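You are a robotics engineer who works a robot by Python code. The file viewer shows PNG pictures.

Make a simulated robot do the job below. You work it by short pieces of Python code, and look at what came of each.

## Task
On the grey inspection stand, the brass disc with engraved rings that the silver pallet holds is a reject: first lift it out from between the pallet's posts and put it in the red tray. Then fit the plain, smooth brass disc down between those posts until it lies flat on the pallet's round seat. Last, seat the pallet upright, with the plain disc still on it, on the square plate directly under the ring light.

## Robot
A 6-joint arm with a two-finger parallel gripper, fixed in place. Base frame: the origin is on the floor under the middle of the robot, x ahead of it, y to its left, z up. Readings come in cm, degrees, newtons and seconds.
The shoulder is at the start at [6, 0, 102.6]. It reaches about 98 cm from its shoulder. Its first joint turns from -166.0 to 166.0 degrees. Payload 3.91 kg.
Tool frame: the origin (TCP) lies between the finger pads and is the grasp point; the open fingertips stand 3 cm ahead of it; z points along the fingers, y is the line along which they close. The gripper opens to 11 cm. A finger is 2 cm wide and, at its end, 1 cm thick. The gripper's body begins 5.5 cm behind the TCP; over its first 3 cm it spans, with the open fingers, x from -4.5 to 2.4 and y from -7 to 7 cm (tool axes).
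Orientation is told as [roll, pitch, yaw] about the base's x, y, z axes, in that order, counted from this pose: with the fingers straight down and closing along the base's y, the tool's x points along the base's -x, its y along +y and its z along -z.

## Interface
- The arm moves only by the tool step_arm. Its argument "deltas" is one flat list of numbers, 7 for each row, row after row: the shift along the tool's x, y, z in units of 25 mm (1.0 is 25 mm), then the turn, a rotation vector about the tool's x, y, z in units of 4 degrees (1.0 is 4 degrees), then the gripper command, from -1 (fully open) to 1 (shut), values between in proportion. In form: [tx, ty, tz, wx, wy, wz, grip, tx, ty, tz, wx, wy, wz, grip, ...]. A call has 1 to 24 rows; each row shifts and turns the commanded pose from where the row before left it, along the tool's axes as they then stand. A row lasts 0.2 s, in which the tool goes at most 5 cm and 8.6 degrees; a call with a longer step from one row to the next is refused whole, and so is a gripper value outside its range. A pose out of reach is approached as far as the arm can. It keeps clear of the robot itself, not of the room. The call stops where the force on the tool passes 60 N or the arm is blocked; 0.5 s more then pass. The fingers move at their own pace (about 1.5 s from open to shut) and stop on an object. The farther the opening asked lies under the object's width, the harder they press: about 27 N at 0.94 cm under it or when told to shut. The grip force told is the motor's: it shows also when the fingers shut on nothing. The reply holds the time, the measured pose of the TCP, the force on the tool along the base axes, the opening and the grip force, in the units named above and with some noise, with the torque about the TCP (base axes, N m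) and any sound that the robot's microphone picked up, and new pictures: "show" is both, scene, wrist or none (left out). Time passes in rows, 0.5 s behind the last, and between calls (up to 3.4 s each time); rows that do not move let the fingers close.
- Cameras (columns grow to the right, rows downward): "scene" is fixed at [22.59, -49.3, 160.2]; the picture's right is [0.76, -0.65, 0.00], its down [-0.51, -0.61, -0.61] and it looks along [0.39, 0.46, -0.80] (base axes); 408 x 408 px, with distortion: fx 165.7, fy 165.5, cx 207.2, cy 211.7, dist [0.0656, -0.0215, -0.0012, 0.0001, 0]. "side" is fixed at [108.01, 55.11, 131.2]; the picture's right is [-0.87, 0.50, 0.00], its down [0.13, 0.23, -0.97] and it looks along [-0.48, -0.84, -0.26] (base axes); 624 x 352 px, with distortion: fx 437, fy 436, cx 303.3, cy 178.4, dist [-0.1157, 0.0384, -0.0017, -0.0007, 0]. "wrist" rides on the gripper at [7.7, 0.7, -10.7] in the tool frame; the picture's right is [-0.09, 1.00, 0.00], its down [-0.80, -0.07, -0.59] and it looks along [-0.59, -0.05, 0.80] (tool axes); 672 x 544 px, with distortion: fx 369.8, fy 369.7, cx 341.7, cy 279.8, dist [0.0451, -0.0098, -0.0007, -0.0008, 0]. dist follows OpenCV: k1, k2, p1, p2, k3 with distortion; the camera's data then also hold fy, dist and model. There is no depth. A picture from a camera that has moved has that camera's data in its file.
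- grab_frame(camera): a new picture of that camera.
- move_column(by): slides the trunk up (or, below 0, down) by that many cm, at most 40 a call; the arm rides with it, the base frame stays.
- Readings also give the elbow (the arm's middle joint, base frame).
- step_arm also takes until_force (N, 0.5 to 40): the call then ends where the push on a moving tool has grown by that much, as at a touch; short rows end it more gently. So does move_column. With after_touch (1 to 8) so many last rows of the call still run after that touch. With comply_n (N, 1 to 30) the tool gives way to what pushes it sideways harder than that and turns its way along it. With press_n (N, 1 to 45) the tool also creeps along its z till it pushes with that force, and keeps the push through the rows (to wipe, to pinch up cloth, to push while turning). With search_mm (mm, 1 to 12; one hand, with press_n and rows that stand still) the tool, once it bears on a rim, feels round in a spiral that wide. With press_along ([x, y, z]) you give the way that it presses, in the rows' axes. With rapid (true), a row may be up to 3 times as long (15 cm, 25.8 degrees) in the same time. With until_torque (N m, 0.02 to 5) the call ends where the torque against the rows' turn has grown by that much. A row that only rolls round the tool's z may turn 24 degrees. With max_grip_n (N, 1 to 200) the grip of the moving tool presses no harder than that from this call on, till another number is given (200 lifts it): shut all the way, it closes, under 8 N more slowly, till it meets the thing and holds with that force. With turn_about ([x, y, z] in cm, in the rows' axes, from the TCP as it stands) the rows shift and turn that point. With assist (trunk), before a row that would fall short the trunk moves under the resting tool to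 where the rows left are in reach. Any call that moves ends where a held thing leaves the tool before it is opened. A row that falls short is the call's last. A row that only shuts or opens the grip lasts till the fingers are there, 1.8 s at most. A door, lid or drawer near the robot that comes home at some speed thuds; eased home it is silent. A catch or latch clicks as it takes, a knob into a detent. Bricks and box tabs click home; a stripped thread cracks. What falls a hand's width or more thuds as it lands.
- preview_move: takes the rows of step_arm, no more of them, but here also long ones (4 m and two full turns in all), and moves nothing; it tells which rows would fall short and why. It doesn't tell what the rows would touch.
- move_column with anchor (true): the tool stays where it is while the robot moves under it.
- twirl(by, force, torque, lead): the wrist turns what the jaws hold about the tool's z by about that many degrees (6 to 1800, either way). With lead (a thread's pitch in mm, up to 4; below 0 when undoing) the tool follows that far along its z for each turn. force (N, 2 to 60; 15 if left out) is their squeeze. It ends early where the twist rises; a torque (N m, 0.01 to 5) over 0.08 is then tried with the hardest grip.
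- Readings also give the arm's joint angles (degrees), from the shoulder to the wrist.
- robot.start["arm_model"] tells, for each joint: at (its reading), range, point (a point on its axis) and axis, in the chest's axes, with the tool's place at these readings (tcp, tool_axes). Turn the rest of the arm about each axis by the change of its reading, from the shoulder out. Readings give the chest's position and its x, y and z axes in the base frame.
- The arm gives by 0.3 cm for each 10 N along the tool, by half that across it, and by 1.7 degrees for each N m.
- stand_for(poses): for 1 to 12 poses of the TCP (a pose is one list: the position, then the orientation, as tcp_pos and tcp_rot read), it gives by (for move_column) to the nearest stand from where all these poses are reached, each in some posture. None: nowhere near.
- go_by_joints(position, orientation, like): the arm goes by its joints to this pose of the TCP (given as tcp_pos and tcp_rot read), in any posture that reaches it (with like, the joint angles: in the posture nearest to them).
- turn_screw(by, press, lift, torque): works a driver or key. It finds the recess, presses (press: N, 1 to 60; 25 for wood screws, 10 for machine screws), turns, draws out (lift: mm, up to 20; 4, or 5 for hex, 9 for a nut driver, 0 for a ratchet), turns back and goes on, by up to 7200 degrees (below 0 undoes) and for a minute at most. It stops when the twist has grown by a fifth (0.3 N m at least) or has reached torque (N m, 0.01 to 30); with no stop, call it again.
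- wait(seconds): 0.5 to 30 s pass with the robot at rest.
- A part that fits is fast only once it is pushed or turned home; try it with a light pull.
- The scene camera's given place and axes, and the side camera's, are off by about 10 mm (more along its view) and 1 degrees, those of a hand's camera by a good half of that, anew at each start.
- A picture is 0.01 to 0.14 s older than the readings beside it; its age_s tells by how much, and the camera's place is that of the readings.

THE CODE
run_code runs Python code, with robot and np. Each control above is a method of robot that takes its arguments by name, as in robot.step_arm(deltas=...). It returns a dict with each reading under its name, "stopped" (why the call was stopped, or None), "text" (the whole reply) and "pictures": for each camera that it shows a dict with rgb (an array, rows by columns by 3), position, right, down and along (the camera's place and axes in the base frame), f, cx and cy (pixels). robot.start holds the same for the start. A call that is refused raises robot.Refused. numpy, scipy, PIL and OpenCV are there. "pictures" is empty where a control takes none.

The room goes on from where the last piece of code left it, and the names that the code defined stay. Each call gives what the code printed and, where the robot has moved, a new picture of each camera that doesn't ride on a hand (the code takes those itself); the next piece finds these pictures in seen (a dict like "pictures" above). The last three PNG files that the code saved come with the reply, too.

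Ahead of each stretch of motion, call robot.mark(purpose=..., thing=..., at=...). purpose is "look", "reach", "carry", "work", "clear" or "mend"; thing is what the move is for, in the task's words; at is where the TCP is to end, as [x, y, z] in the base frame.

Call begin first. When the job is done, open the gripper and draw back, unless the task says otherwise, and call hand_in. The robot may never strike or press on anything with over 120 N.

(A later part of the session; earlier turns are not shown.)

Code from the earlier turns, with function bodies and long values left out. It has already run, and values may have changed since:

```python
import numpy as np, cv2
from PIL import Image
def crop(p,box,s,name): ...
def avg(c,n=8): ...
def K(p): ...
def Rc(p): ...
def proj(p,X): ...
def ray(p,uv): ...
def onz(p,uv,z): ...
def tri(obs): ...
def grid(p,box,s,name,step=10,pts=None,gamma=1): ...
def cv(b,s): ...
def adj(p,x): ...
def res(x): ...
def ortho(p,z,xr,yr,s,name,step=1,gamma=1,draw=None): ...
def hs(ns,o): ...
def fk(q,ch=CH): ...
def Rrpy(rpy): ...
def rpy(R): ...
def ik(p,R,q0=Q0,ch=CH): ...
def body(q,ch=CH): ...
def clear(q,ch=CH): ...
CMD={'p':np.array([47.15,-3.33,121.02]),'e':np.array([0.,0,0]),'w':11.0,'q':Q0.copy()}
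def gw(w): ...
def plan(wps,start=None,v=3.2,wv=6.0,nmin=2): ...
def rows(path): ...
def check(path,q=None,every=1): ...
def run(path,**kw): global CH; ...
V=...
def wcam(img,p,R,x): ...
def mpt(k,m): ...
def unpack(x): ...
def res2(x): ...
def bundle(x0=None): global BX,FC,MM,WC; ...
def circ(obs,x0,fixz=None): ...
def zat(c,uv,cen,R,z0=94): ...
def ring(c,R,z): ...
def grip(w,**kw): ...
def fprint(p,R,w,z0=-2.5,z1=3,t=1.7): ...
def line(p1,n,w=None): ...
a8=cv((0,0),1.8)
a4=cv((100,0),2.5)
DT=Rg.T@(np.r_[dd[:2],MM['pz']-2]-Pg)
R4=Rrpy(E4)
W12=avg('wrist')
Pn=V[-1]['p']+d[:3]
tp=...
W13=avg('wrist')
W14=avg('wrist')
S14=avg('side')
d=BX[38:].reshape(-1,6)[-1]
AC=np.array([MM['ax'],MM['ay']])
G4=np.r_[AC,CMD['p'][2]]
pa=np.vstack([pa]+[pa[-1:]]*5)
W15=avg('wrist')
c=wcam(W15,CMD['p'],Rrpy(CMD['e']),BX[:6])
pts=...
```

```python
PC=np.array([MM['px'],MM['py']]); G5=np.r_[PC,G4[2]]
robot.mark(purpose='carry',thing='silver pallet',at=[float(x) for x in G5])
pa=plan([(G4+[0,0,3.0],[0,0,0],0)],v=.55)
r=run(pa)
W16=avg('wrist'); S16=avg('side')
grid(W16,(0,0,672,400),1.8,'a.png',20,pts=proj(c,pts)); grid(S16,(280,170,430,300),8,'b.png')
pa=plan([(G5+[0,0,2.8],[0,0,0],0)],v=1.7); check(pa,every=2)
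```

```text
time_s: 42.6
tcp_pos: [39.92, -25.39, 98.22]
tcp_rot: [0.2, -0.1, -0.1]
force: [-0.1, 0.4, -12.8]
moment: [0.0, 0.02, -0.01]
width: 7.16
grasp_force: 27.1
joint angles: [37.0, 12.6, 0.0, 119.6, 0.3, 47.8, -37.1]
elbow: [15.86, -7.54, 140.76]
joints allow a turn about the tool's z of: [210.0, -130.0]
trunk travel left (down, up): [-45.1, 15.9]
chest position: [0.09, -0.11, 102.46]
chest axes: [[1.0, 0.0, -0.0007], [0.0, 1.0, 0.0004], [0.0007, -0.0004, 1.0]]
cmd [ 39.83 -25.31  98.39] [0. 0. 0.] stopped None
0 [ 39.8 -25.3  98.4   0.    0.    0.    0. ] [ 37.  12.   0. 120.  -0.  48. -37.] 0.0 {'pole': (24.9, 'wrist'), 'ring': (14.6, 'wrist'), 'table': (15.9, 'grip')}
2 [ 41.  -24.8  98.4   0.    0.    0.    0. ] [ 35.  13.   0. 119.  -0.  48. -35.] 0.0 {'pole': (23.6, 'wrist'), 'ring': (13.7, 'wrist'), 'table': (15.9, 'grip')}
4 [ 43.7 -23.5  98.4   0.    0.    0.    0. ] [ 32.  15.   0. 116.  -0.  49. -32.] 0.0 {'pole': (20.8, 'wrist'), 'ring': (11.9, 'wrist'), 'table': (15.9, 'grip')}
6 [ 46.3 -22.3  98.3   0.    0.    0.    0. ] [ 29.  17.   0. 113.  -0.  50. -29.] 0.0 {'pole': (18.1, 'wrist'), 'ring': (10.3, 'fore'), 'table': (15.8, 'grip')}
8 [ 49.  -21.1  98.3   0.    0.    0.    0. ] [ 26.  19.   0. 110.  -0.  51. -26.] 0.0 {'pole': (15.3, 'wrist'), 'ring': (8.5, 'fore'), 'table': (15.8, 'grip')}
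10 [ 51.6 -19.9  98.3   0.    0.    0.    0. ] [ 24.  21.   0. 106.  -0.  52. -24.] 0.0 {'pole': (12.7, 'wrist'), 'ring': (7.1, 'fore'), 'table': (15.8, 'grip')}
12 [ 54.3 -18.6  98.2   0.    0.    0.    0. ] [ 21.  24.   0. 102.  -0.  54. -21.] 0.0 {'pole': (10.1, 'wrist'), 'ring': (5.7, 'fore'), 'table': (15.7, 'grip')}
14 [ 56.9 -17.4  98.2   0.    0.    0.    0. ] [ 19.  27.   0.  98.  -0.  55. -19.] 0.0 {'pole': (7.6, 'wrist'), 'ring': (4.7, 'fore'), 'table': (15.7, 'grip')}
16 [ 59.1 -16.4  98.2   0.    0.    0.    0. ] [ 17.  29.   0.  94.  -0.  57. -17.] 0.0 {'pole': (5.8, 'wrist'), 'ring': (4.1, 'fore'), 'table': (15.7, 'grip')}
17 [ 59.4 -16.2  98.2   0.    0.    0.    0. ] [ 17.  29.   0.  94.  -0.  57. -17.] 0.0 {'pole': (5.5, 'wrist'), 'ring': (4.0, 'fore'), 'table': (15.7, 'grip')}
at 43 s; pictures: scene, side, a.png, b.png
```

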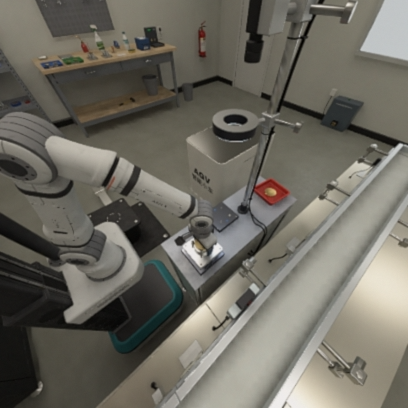

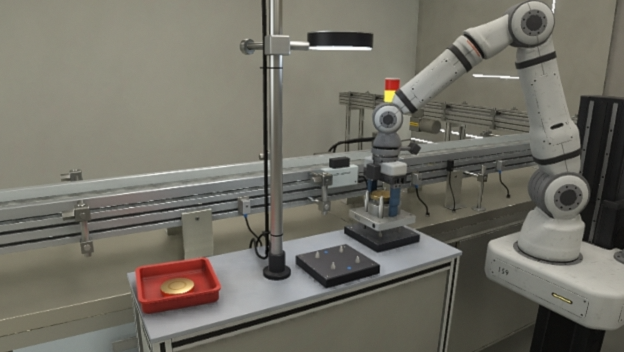

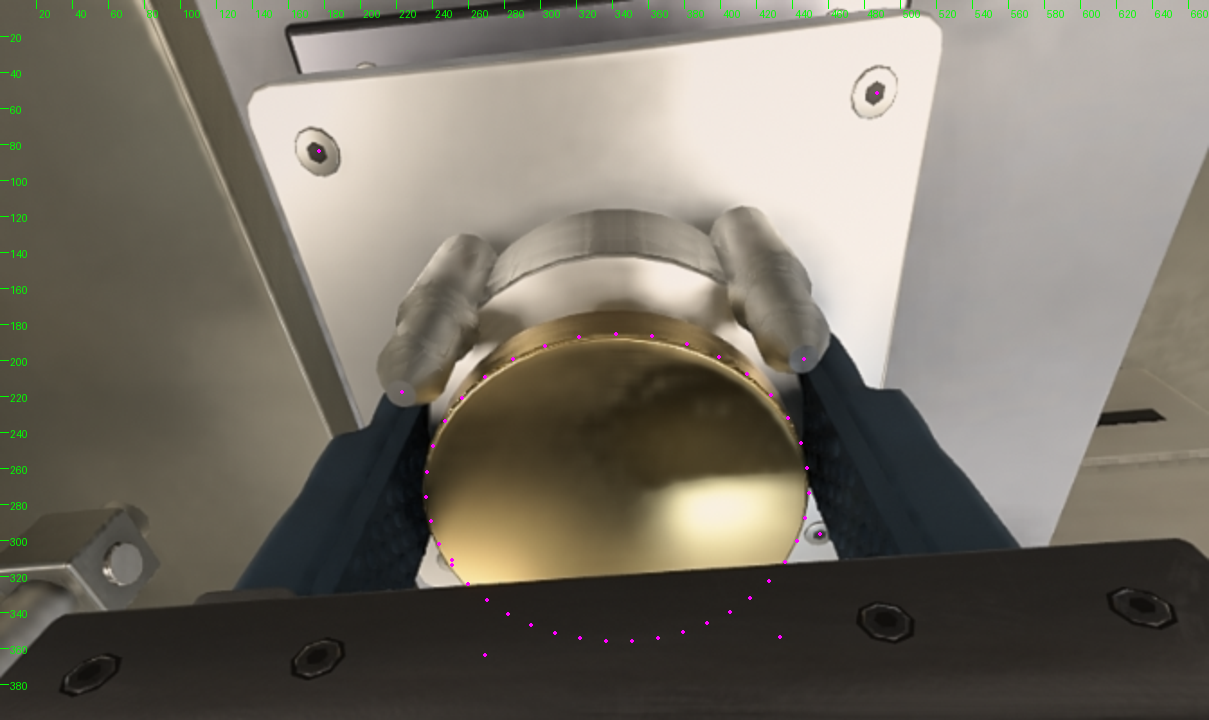

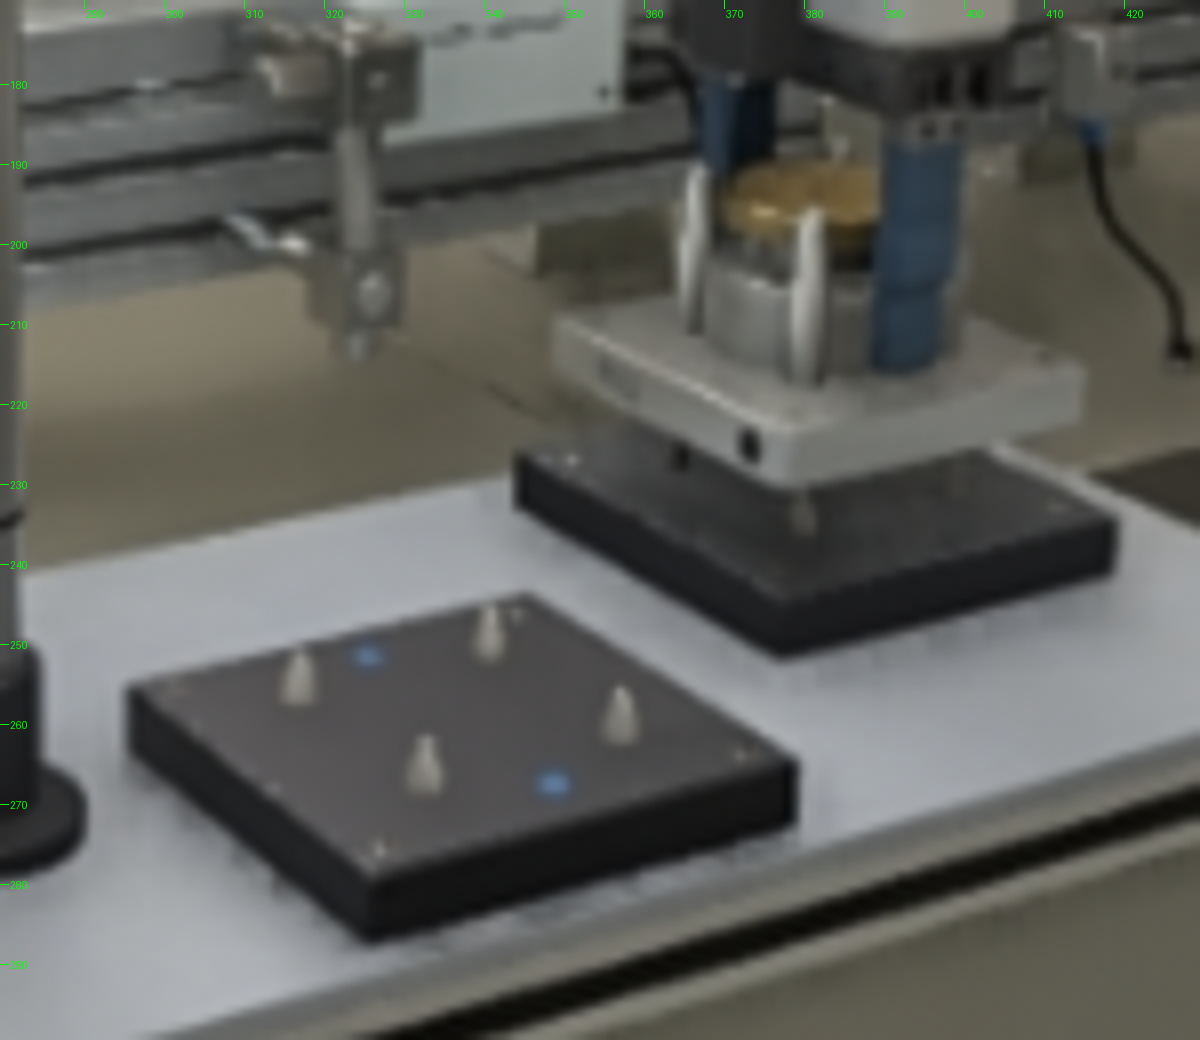

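```python
pts_hold=proj(c,pts)
r=run(pa)
W17=avg('wrist'); S17=avg('side')
c2_=wcam(W17,np.array(r['tcp_pos']),Rrpy(r['tcp_rot']),BX[:6])
pp=np.array([mpt(k,BX[18:38]) for k in('cor--','cor-+','scr--','scr-+','bot--','bot-+')])
grid(W17,(0,0,672,400),1.8,'a.png',20,pts=np.vstack([pts_hold,proj(c2_,pp)])); grid(S17,(270,180,410,300),8,'b.png')
grid(W17,(140,0,240,70),6,'t1.png',pts=proj(c2_,pp));grid(W17,(430,0,530,70),6,'t2.png',pts=proj(c2_,pp));hs(['t1.png','t2.png'],'u1.png')
grid(W16,(140,0,240,70),6,'t1.png');grid(W16,(430,0,530,70),6,'t2.png');hs(['t1.png','t2.png'],'u2.png')
import os
Image.fromarray(np.vstack([np.array(Image.open('u1.png')),np.array(Image.open('u2.png'))])).save('c.png'); os.remove('u1.png'); os.remove('u2.png')
```

```text
time_s: 46.5
tcp_pos: [59.57, -16.37, 97.98]
tcp_rot: [0.2, -0.1, -0.1]
force: [0.3, 0.0, -11.9]
moment: [-0.01, 0.01, 0.04]
width: 7.16
grasp_force: 27.4
joint angles: [17.1, 29.3, 0.0, 93.7, 0.2, 57.0, -17.2]
elbow: [27.86, -6.36, 135.57]
joints allow a turn about the tool's z of: [190.0, -150.0]
trunk travel left (down, up): [-45.1, 15.9]
chest position: [0.22, -0.03, 102.65]
chest axes: [[1.0, 0.0, -0.001], [0.0, 1.0, 0.0002], [0.001, -0.0002, 1.0]]
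cmd [ 59.45 -16.24  98.19] [0. 0. 0.] stopped None
at 46 s; pictures: scene, side, a.png, b.png, c.png
```

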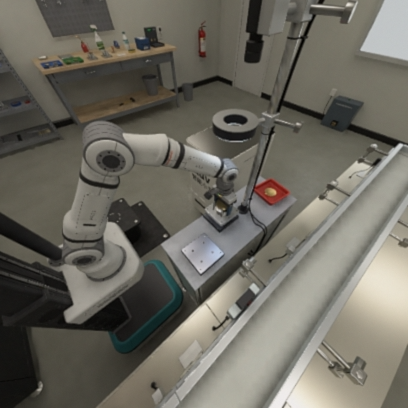

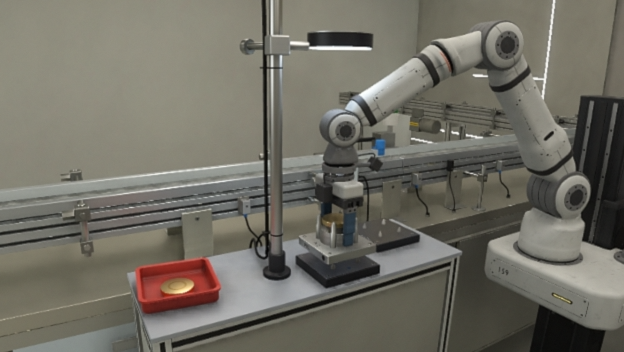

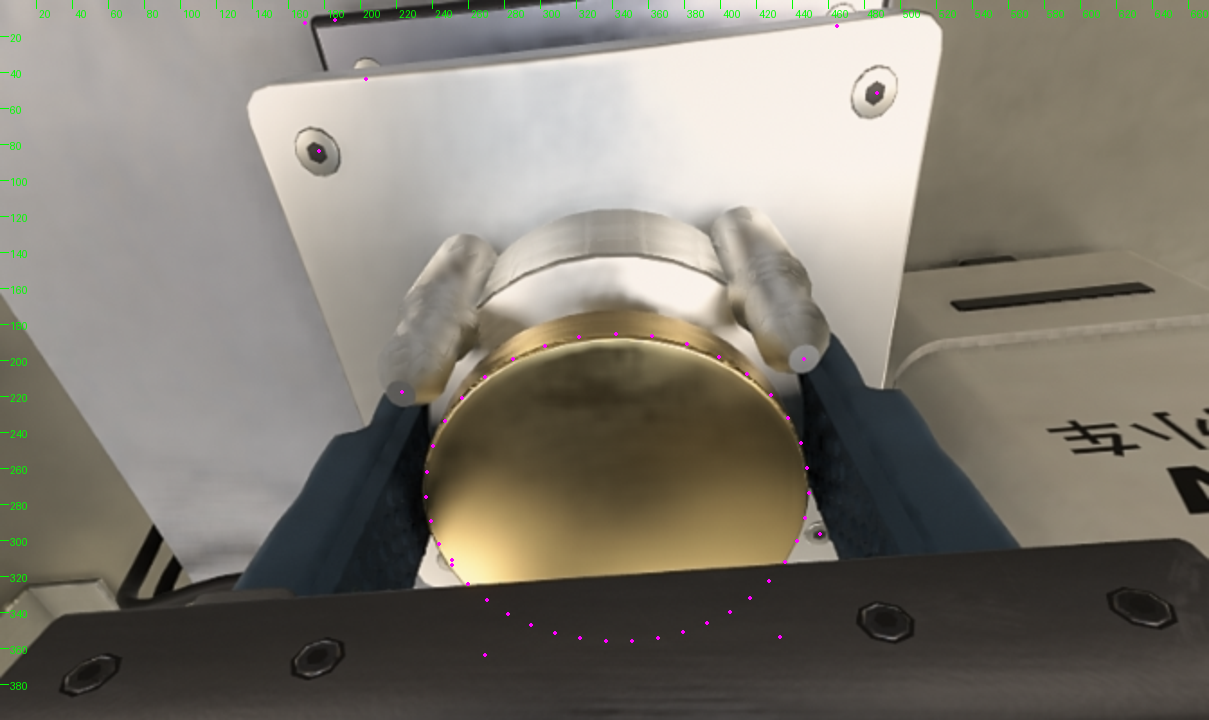

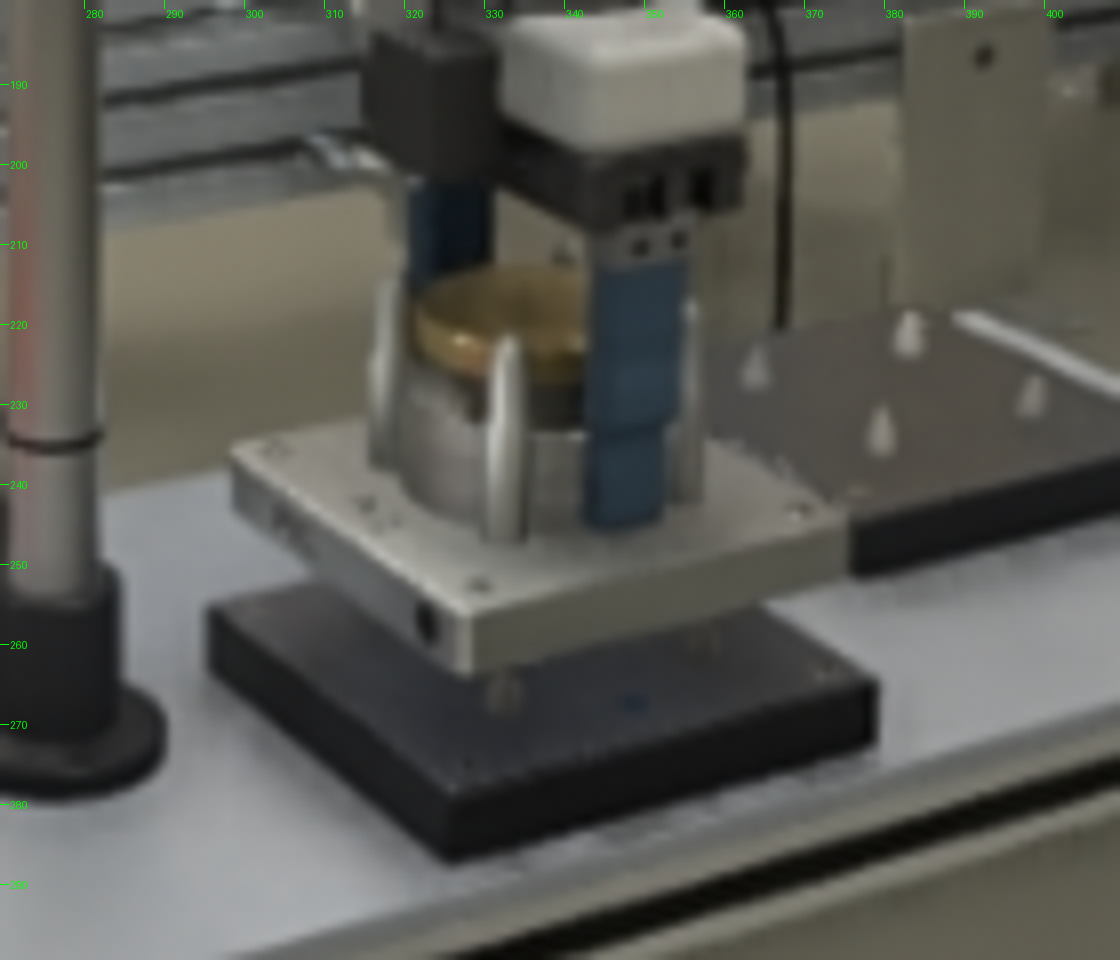

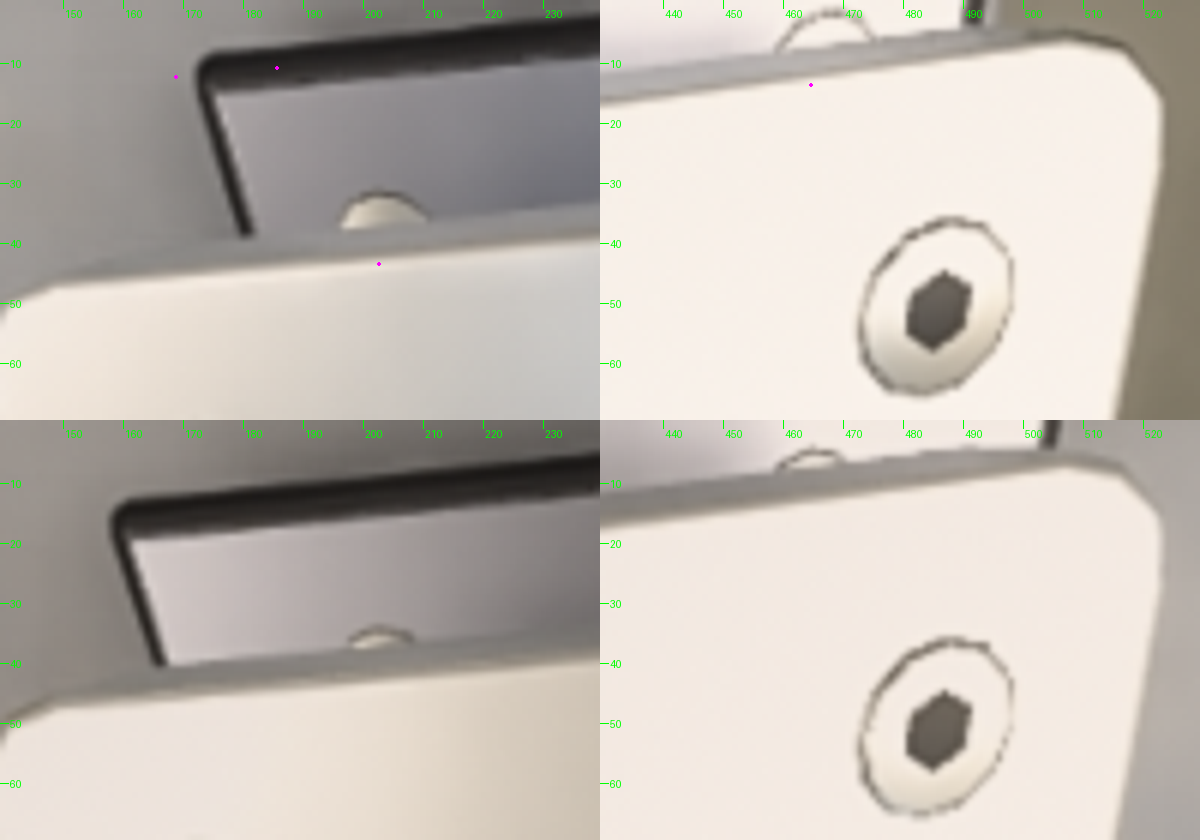

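```python
sp=cv((270,180),8)
pins=np.array([onz(FC['side'],sp(*p),MM['pz']+1.41) for p in[(757,345),(910,313),(1033,377),(881,408)]]); print(pins-np.r_[AC,0])
CMD['p']=np.array([PC[0]+.16,PC[1]-.10,98.19])
zs=[2.4,1.95,1.6,1.3,1.0,.75,.55,.38,.24,.12,0,-.12,-.24,-.36]
pa=np.vstack([np.r_[CMD['p'],0,0,0,0]]+[np.r_[G5+[0,0,z],0,0,0,0] for z in zs])
r=run(pa,until_force=12)
W18=avg('wrist'); S18=avg('side')
grid(W18,(0,0,672,400),1.8,'a.png',20,pts=pts_hold); grid(S18,(270,180,410,300),8,'b.png')
```

```text
[[ 3.   -3.25 91.43]
 [-3.26 -3.22 91.43]
 [-2.91  3.26 91.43]
 [ 2.98  2.99 91.43]]
time_s: 50.1
tcp_pos: [59.38, -16.27, 95.44]
tcp_rot: [0.2, -0.1, -0.1]
force: [-0.5, 1.3, -9.6]
moment: [0.05, 0.01, 0.02]
width: 7.16
grasp_force: 26.7
joint angles: [17.0, 30.9, 0.0, 95.6, 0.2, 53.5, -17.1]
elbow: [28.93, -7.2, 134.94]
joints allow a turn about the tool's z of: [190.0, -150.0]
trunk travel left (down, up): [-45.1, 15.9]
chest position: [0.19, -0.02, 102.64]
chest axes: [[1.0, 0.0, -0.0008], [0.0, 1.0, 0.0002], [0.0008, -0.0002, 1.0]]
stopped in row 14: the force on the tool changed by as much as was asked; the commanded pose now lies on the row's line, as far along as the tool got
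cmd [ 59.45 -16.24  95.03] [0. 0. 0.] stopped stopped in row 14: the force on the tool changed by as much as was asked; the commanded pose now lies on the row's line, as far along as the tool got
at 50 s; pictures: scene, side, a.png, b.png
```

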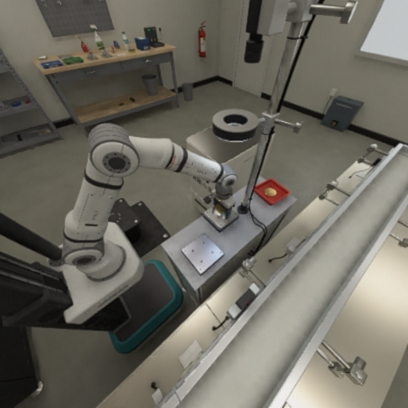

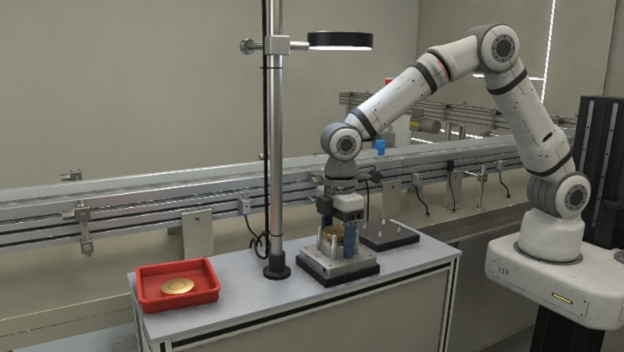

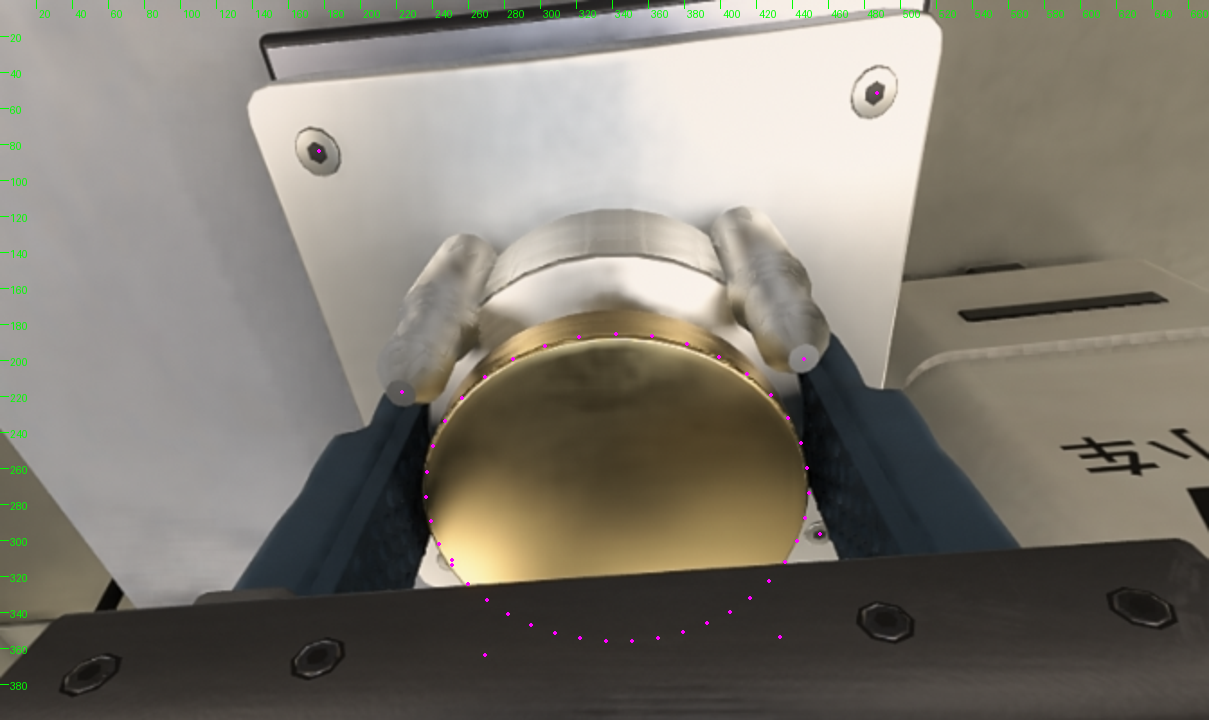

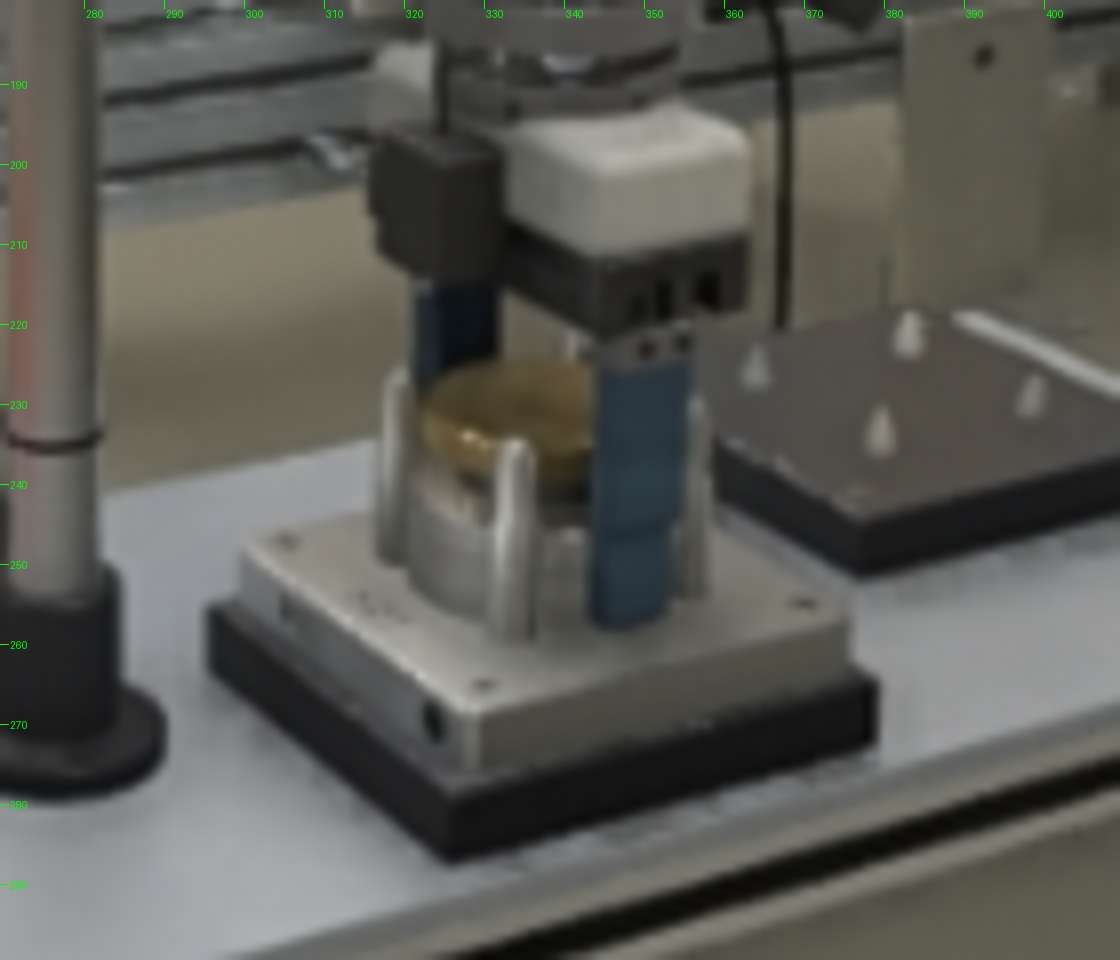

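```python
CMD['p']=np.array([59.42,-16.26,95.6])
pa=line(CMD['p']+[0,0,-.2],1); pa=np.vstack([pa,pa[-1:],pa[-1:]])
r=run(pa)
END=[46,-15.5,106]
robot.mark(purpose='clear',thing='silver pallet',at=END)
r=grip(9.6)
W19=avg('wrist'); grid(W19,(0,0,672,400),1.8,'a.png',20,pts=pts_hold)
pa=plan([([58.6,-16.26,98],[0,0,0],10),([54.5,-16.26,101.5],[0,0,0],10.6),(END,[0,0,0],11)],v=2.0); check(pa)
```

```text
time_s: 50.8
tcp_pos: [59.33, -16.28, 95.45]
tcp_rot: [0.1, -0.2, -0.1]
force: [0.0, -0.2, -5.5]
mean force: [1.06, 0.58, -5.65]
moment: [-0.51, -0.03, -0.07]
width: 7.16
grasp_force: 26.3
joint angles: [17.1, 30.9, 0.0, 95.8, 0.2, 53.2, -17.2]
elbow: [28.56, -6.87, 135.22]
joints allow a turn about the tool's z of: [190.0, -150.0]
trunk travel left (down, up): [-45.1, 15.9]
chest position: [0.18, -0.02, 102.66]
chest axes: [[1.0, 0.0, -0.0006], [0.0, 1.0, 0.0001], [0.0006, -0.0001, 1.0]]
cmd [ 59.42 -16.26  95.4 ] [0. 0. 0.] stopped None
time_s: 52.0
tcp_pos: [59.42, -16.38, 95.46]
tcp_rot: [0.1, -0.1, -0.1]
force: [-0.2, -0.1, 0.7]
mean force: [-0.16, -0.16, -1.8]
moment: [0.01, 0.0, 0.02]
width: 9.56
grasp_force: 0.1
joint angles: [17.1, 30.9, 0.0, 95.7, 0.2, 53.4, -17.2]
elbow: [29.08, -6.85, 134.92]
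joints allow a turn about the tool's z of: [190.0, -150.0]
trunk travel left (down, up): [-45.1, 15.9]
chest position: [0.14, -0.02, 102.58]
chest axes: [[1.0, 0.0, -0.0001], [0.0, 1.0, 0.0], [0.0001, 0.0, 1.0]]
0 [ 59.4 -16.3  95.4   0.    0.    0.    9.6] [ 17.  31.   0.  95.  -0.  54. -17.] 0.0 {'pole': (5.5, 'wrist'), 'ring': (5.4, 'fore'), 'table': (12.9, 'grip')}
1 [ 59.3 -16.3  95.9   0.    0.    0.    9.7] [ 17.  31.   0.  95.  -0.  54. -17.] 0.0 {'pole': (5.6, 'wrist'), 'ring': (5.2, 'fore'), 'table': (13.4, 'grip')}
2 [ 59.  -16.3  97.    0.    0.    0.    9.8] [ 17.  29.   0.  95.  -0.  55. -17.] 0.0 {'pole': (5.9, 'wrist'), 'ring': (4.7, 'fore'), 'table': (14.5, 'grip')}
3 [ 58.3 -16.3  98.5   0.    0.    0.   10.1] [ 17.  27.   0.  96.  -0.  57. -17.] 0.0 {'pole': (6.6, 'wrist'), 'ring': (4.2, 'fore'), 'table': (16.0, 'grip')}
4 [ 57.  -16.3  99.8   0.    0.    0.   10.3] [ 18.  25.   0.  98.  -0.  57. -18.] 0.0 {'pole': (7.9, 'wrist'), 'ring': (3.9, 'fore'), 'table': (17.3, 'grip')}
5 [ 55.4 -16.3 100.9   0.    0.    0.   10.5] [ 18.  22.   0. 100.  -0.  58. -18.] 0.0 {'pole': (9.4, 'wrist'), 'ring': (3.9, 'fore'), 'table': (18.4, 'grip')}
6 [ 53.9 -16.3 101.9   0.    0.    0.   10.6] [ 19.  20.   0. 102.  -0.  58. -19.] 0.0 {'pole': (10.9, 'wrist'), 'ring': (3.8, 'fore'), 'table': (19.4, 'grip')}
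7 [ 52.4 -16.2 102.9   0.    0.    0.   10.8] [ 19.  17.   0. 104.  -0.  58. -19.] 0.0 {'pole': (12.3, 'wrist'), 'ring': (3.9, 'fore'), 'table': (20.4, 'grip')}
8 [ 50.8 -16.1 103.8   0.    0.    0.   10.9] [ 20.  15.   0. 106.  -0.  59. -20.] 0.0 {'pole': (13.9, 'wrist'), 'ring': (3.3, 'wrist'), 'table': (21.3, 'grip')}
9 [ 49.2 -15.9 104.6   0.    0.    0.   10.9] [ 20.  12.   0. 108.  -0.  59. -20.] 0.0 {'pole': (15.5, 'wrist'), 'ring': (3.0, 'wrist'), 'table': (22.1, 'grip')}
10 [ 47.5 -15.7 105.4   0.    0.    0.   11. ] [ 21.  10.   0. 110.  -0.  60. -21.] 0.0 {'pole': (17.2, 'wrist'), 'ring': (3.3, 'wrist'), 'table': (22.9, 'grip')}
11 [ 46.4 -15.6 105.8   0.    0.    0.   11. ] [ 21.   8.   0. 112.  -0.  60. -21.] 0.0 {'pole': (18.3, 'wrist'), 'ring': (3.6, 'wrist'), 'table': (23.3, 'grip')}
12 [ 46.  -15.5 106.    0.    0.    0.   11. ] [ 21.   7.   0. 112.  -0.  60. -21.] 0.0 {'pole': (18.7, 'wrist'), 'ring': (3.8, 'wrist'), 'table': (23.5, 'grip')}
at 52 s; pictures: scene, side, a.png
```

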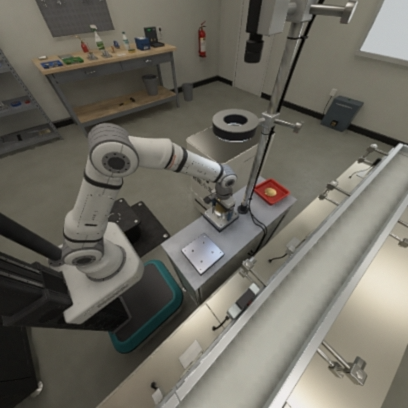

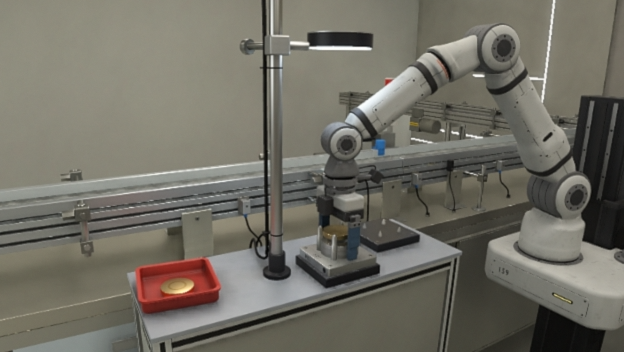

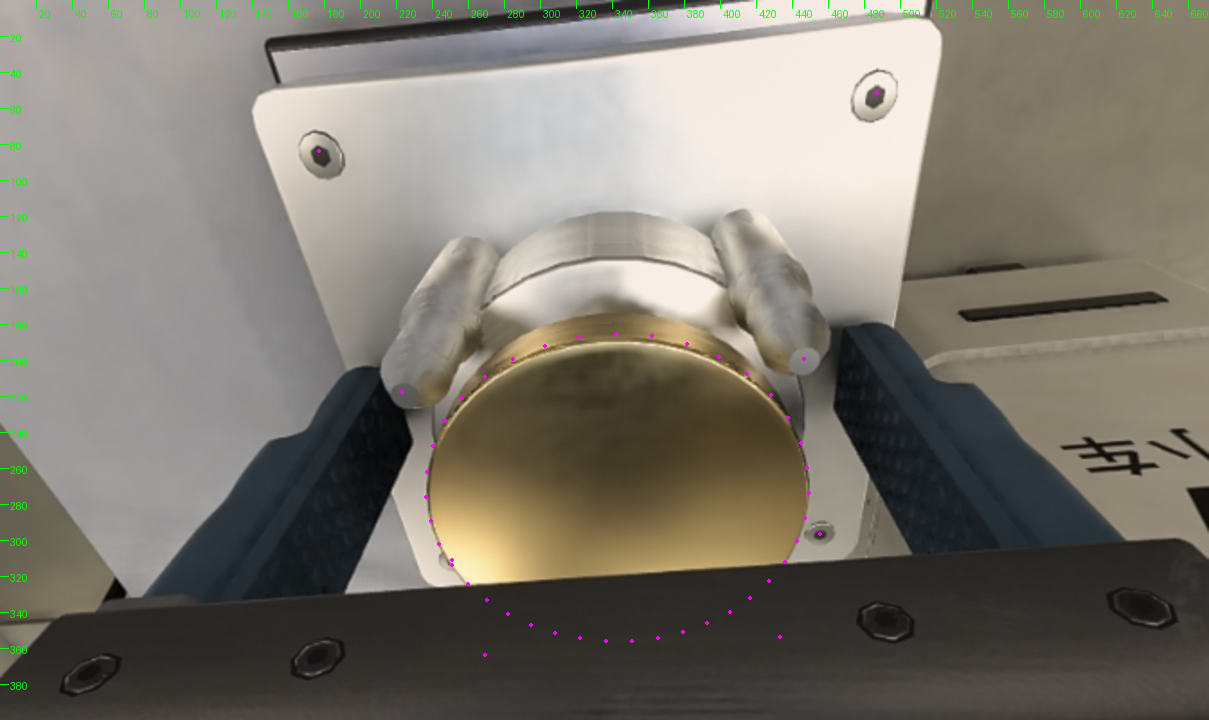

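```python
END=[44,-15.5,104.5]
robot.mark(purpose='clear',thing='silver pallet',at=END)
pa=plan([([58.4,-16.28,97.6],[0,0,0],10),([53,-16.28,100.7],[0,0,0],10.6),(END,[0,0,0],11)],v=2.0); check(pa,every=3)
r=run(pa)
W20=avg('wrist'); S20=avg('side')
c=wcam(W20,np.array(r['tcp_pos']),Rrpy(r['tcp_rot']),BX[:6])
sh=np.r_[PC-AC,0]
pf=np.vstack([ring(PC,3.14,96.9),[mpt(k,BX[18:38])+sh for k in('post++','post+-','post-+','post--','ps++','ps-+','ps+-','ps--')],[mpt(k,BX[18:38]) for k in('cor--','cor-+')]])
grid(W20,(180,100,500,340),3.5,'a.png',20,pts=proj(c,pf)); grid(S20,(120,190,430,330),4,'b.png',pts=proj(FC['side'],pf[40:]))
```

```text
0 [ 59.4 -16.3  95.4   0.    0.    0.    9.6] [ 17.  31.   0.  95.  -0.  54. -17.] 0.0 {'pole': (5.5, 'wrist'), 'ring': (5.4, 'fore'), 'table': (12.9, 'grip')}
3 [ 57.9 -16.3  98.1   0.    0.    0.   10.1] [ 17.  27.   0.  97.  -0.  56. -17.] 0.0 {'pole': (6.9, 'wrist'), 'ring': (4.6, 'fore'), 'table': (15.6, 'grip')}
6 [ 53.3 -16.3 100.6   0.    0.    0.   10.6] [ 19.  20.   0. 104.  -0.  56. -19.] 0.0 {'pole': (11.5, 'wrist'), 'ring': (5.0, 'fore'), 'table': (18.1, 'grip')}
9 [ 48.6 -16.1 102.7   0.    0.    0.   10.9] [ 21.  13.   0. 111.  -0.  56. -21.] 0.0 {'pole': (16.1, 'wrist'), 'ring': (5.0, 'wrist'), 'table': (20.2, 'grip')}
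12 [ 44.4 -15.6 104.4   0.    0.    0.   11. ] [ 22.   7.   0. 116.  -0.  57. -22.] 0.0 {'pole': (20.3, 'wrist'), 'ring': (6.1, 'wrist'), 'table': (21.9, 'grip')}
13 [ 44.  -15.5 104.5   0.    0.    0.   11. ] [ 22.   6.   0. 117.  -0.  57. -22.] 0.0 {'pole': (20.7, 'wrist'), 'ring': (6.3, 'wrist'), 'table': (22.0, 'grip')}
time_s: 54.9
tcp_pos: [43.93, -15.48, 104.06]
tcp_rot: [0.1, -0.4, -0.1]
force: [0.0, -0.3, 0.0]
moment: [-0.02, -0.01, -0.04]
width: 10.88
grasp_force: 0.0
joint angles: [22.3, 5.9, 0.0, 117.6, 0.2, 56.1, -22.4]
elbow: [13.5, -3.02, 142.1]
joints allow a turn about the tool's z of: [190.0, -150.0]
trunk travel left (down, up): [-45.1, 15.9]
chest position: [0.12, -0.01, 102.57]
chest axes: [[1.0, 0.0, 0.0001], [0.0, 1.0, -0.0001], [-0.0001, 0.0001, 1.0]]
cmd [ 44.  -15.5 104.5] [0. 0. 0.] stopped None
at 55 s; pictures: scene, side, a.png, b.png
```

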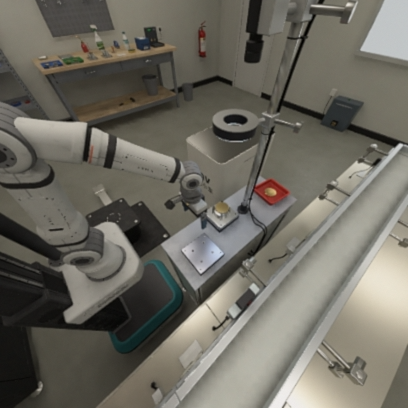

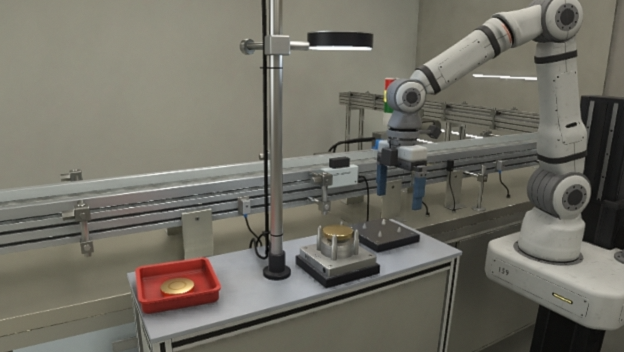

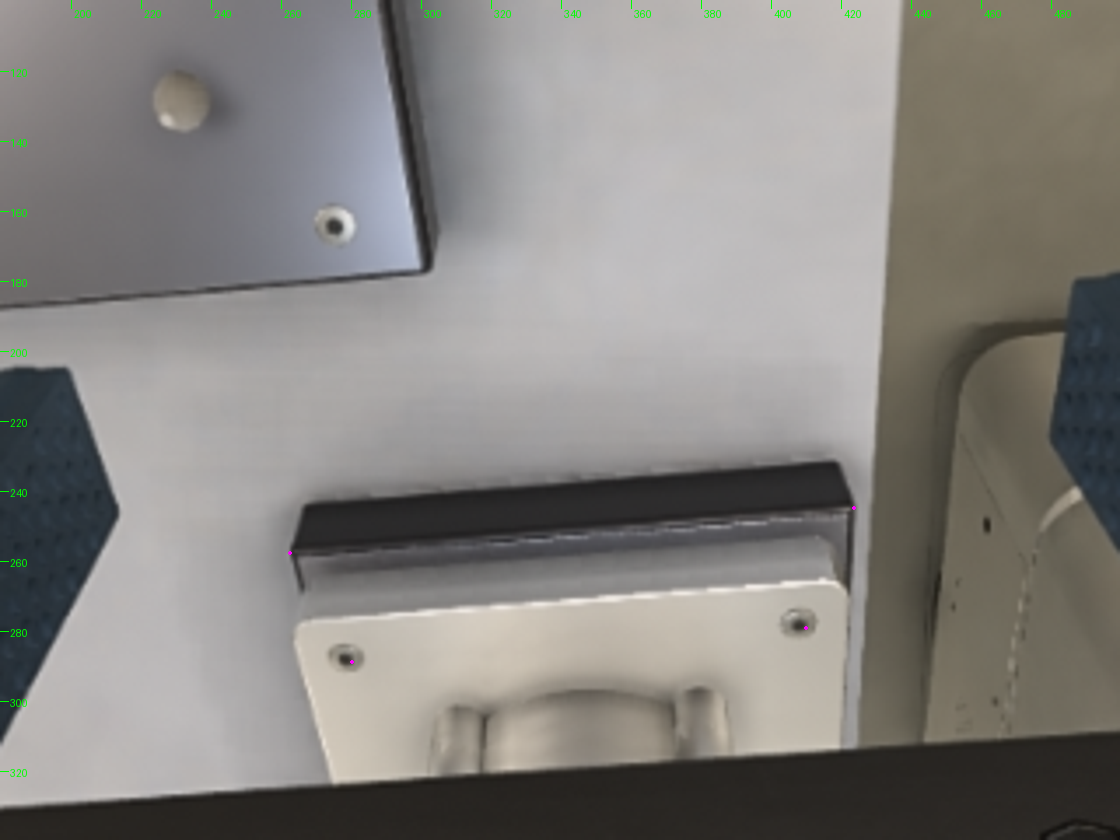

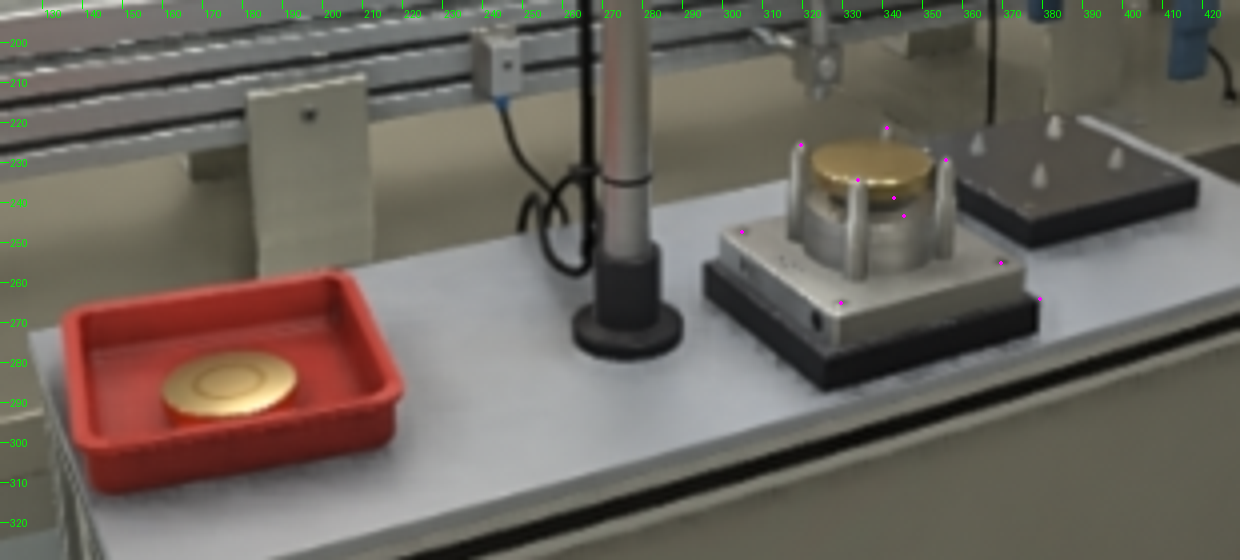

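Request:
hand_in()

```text
Handed in.
```

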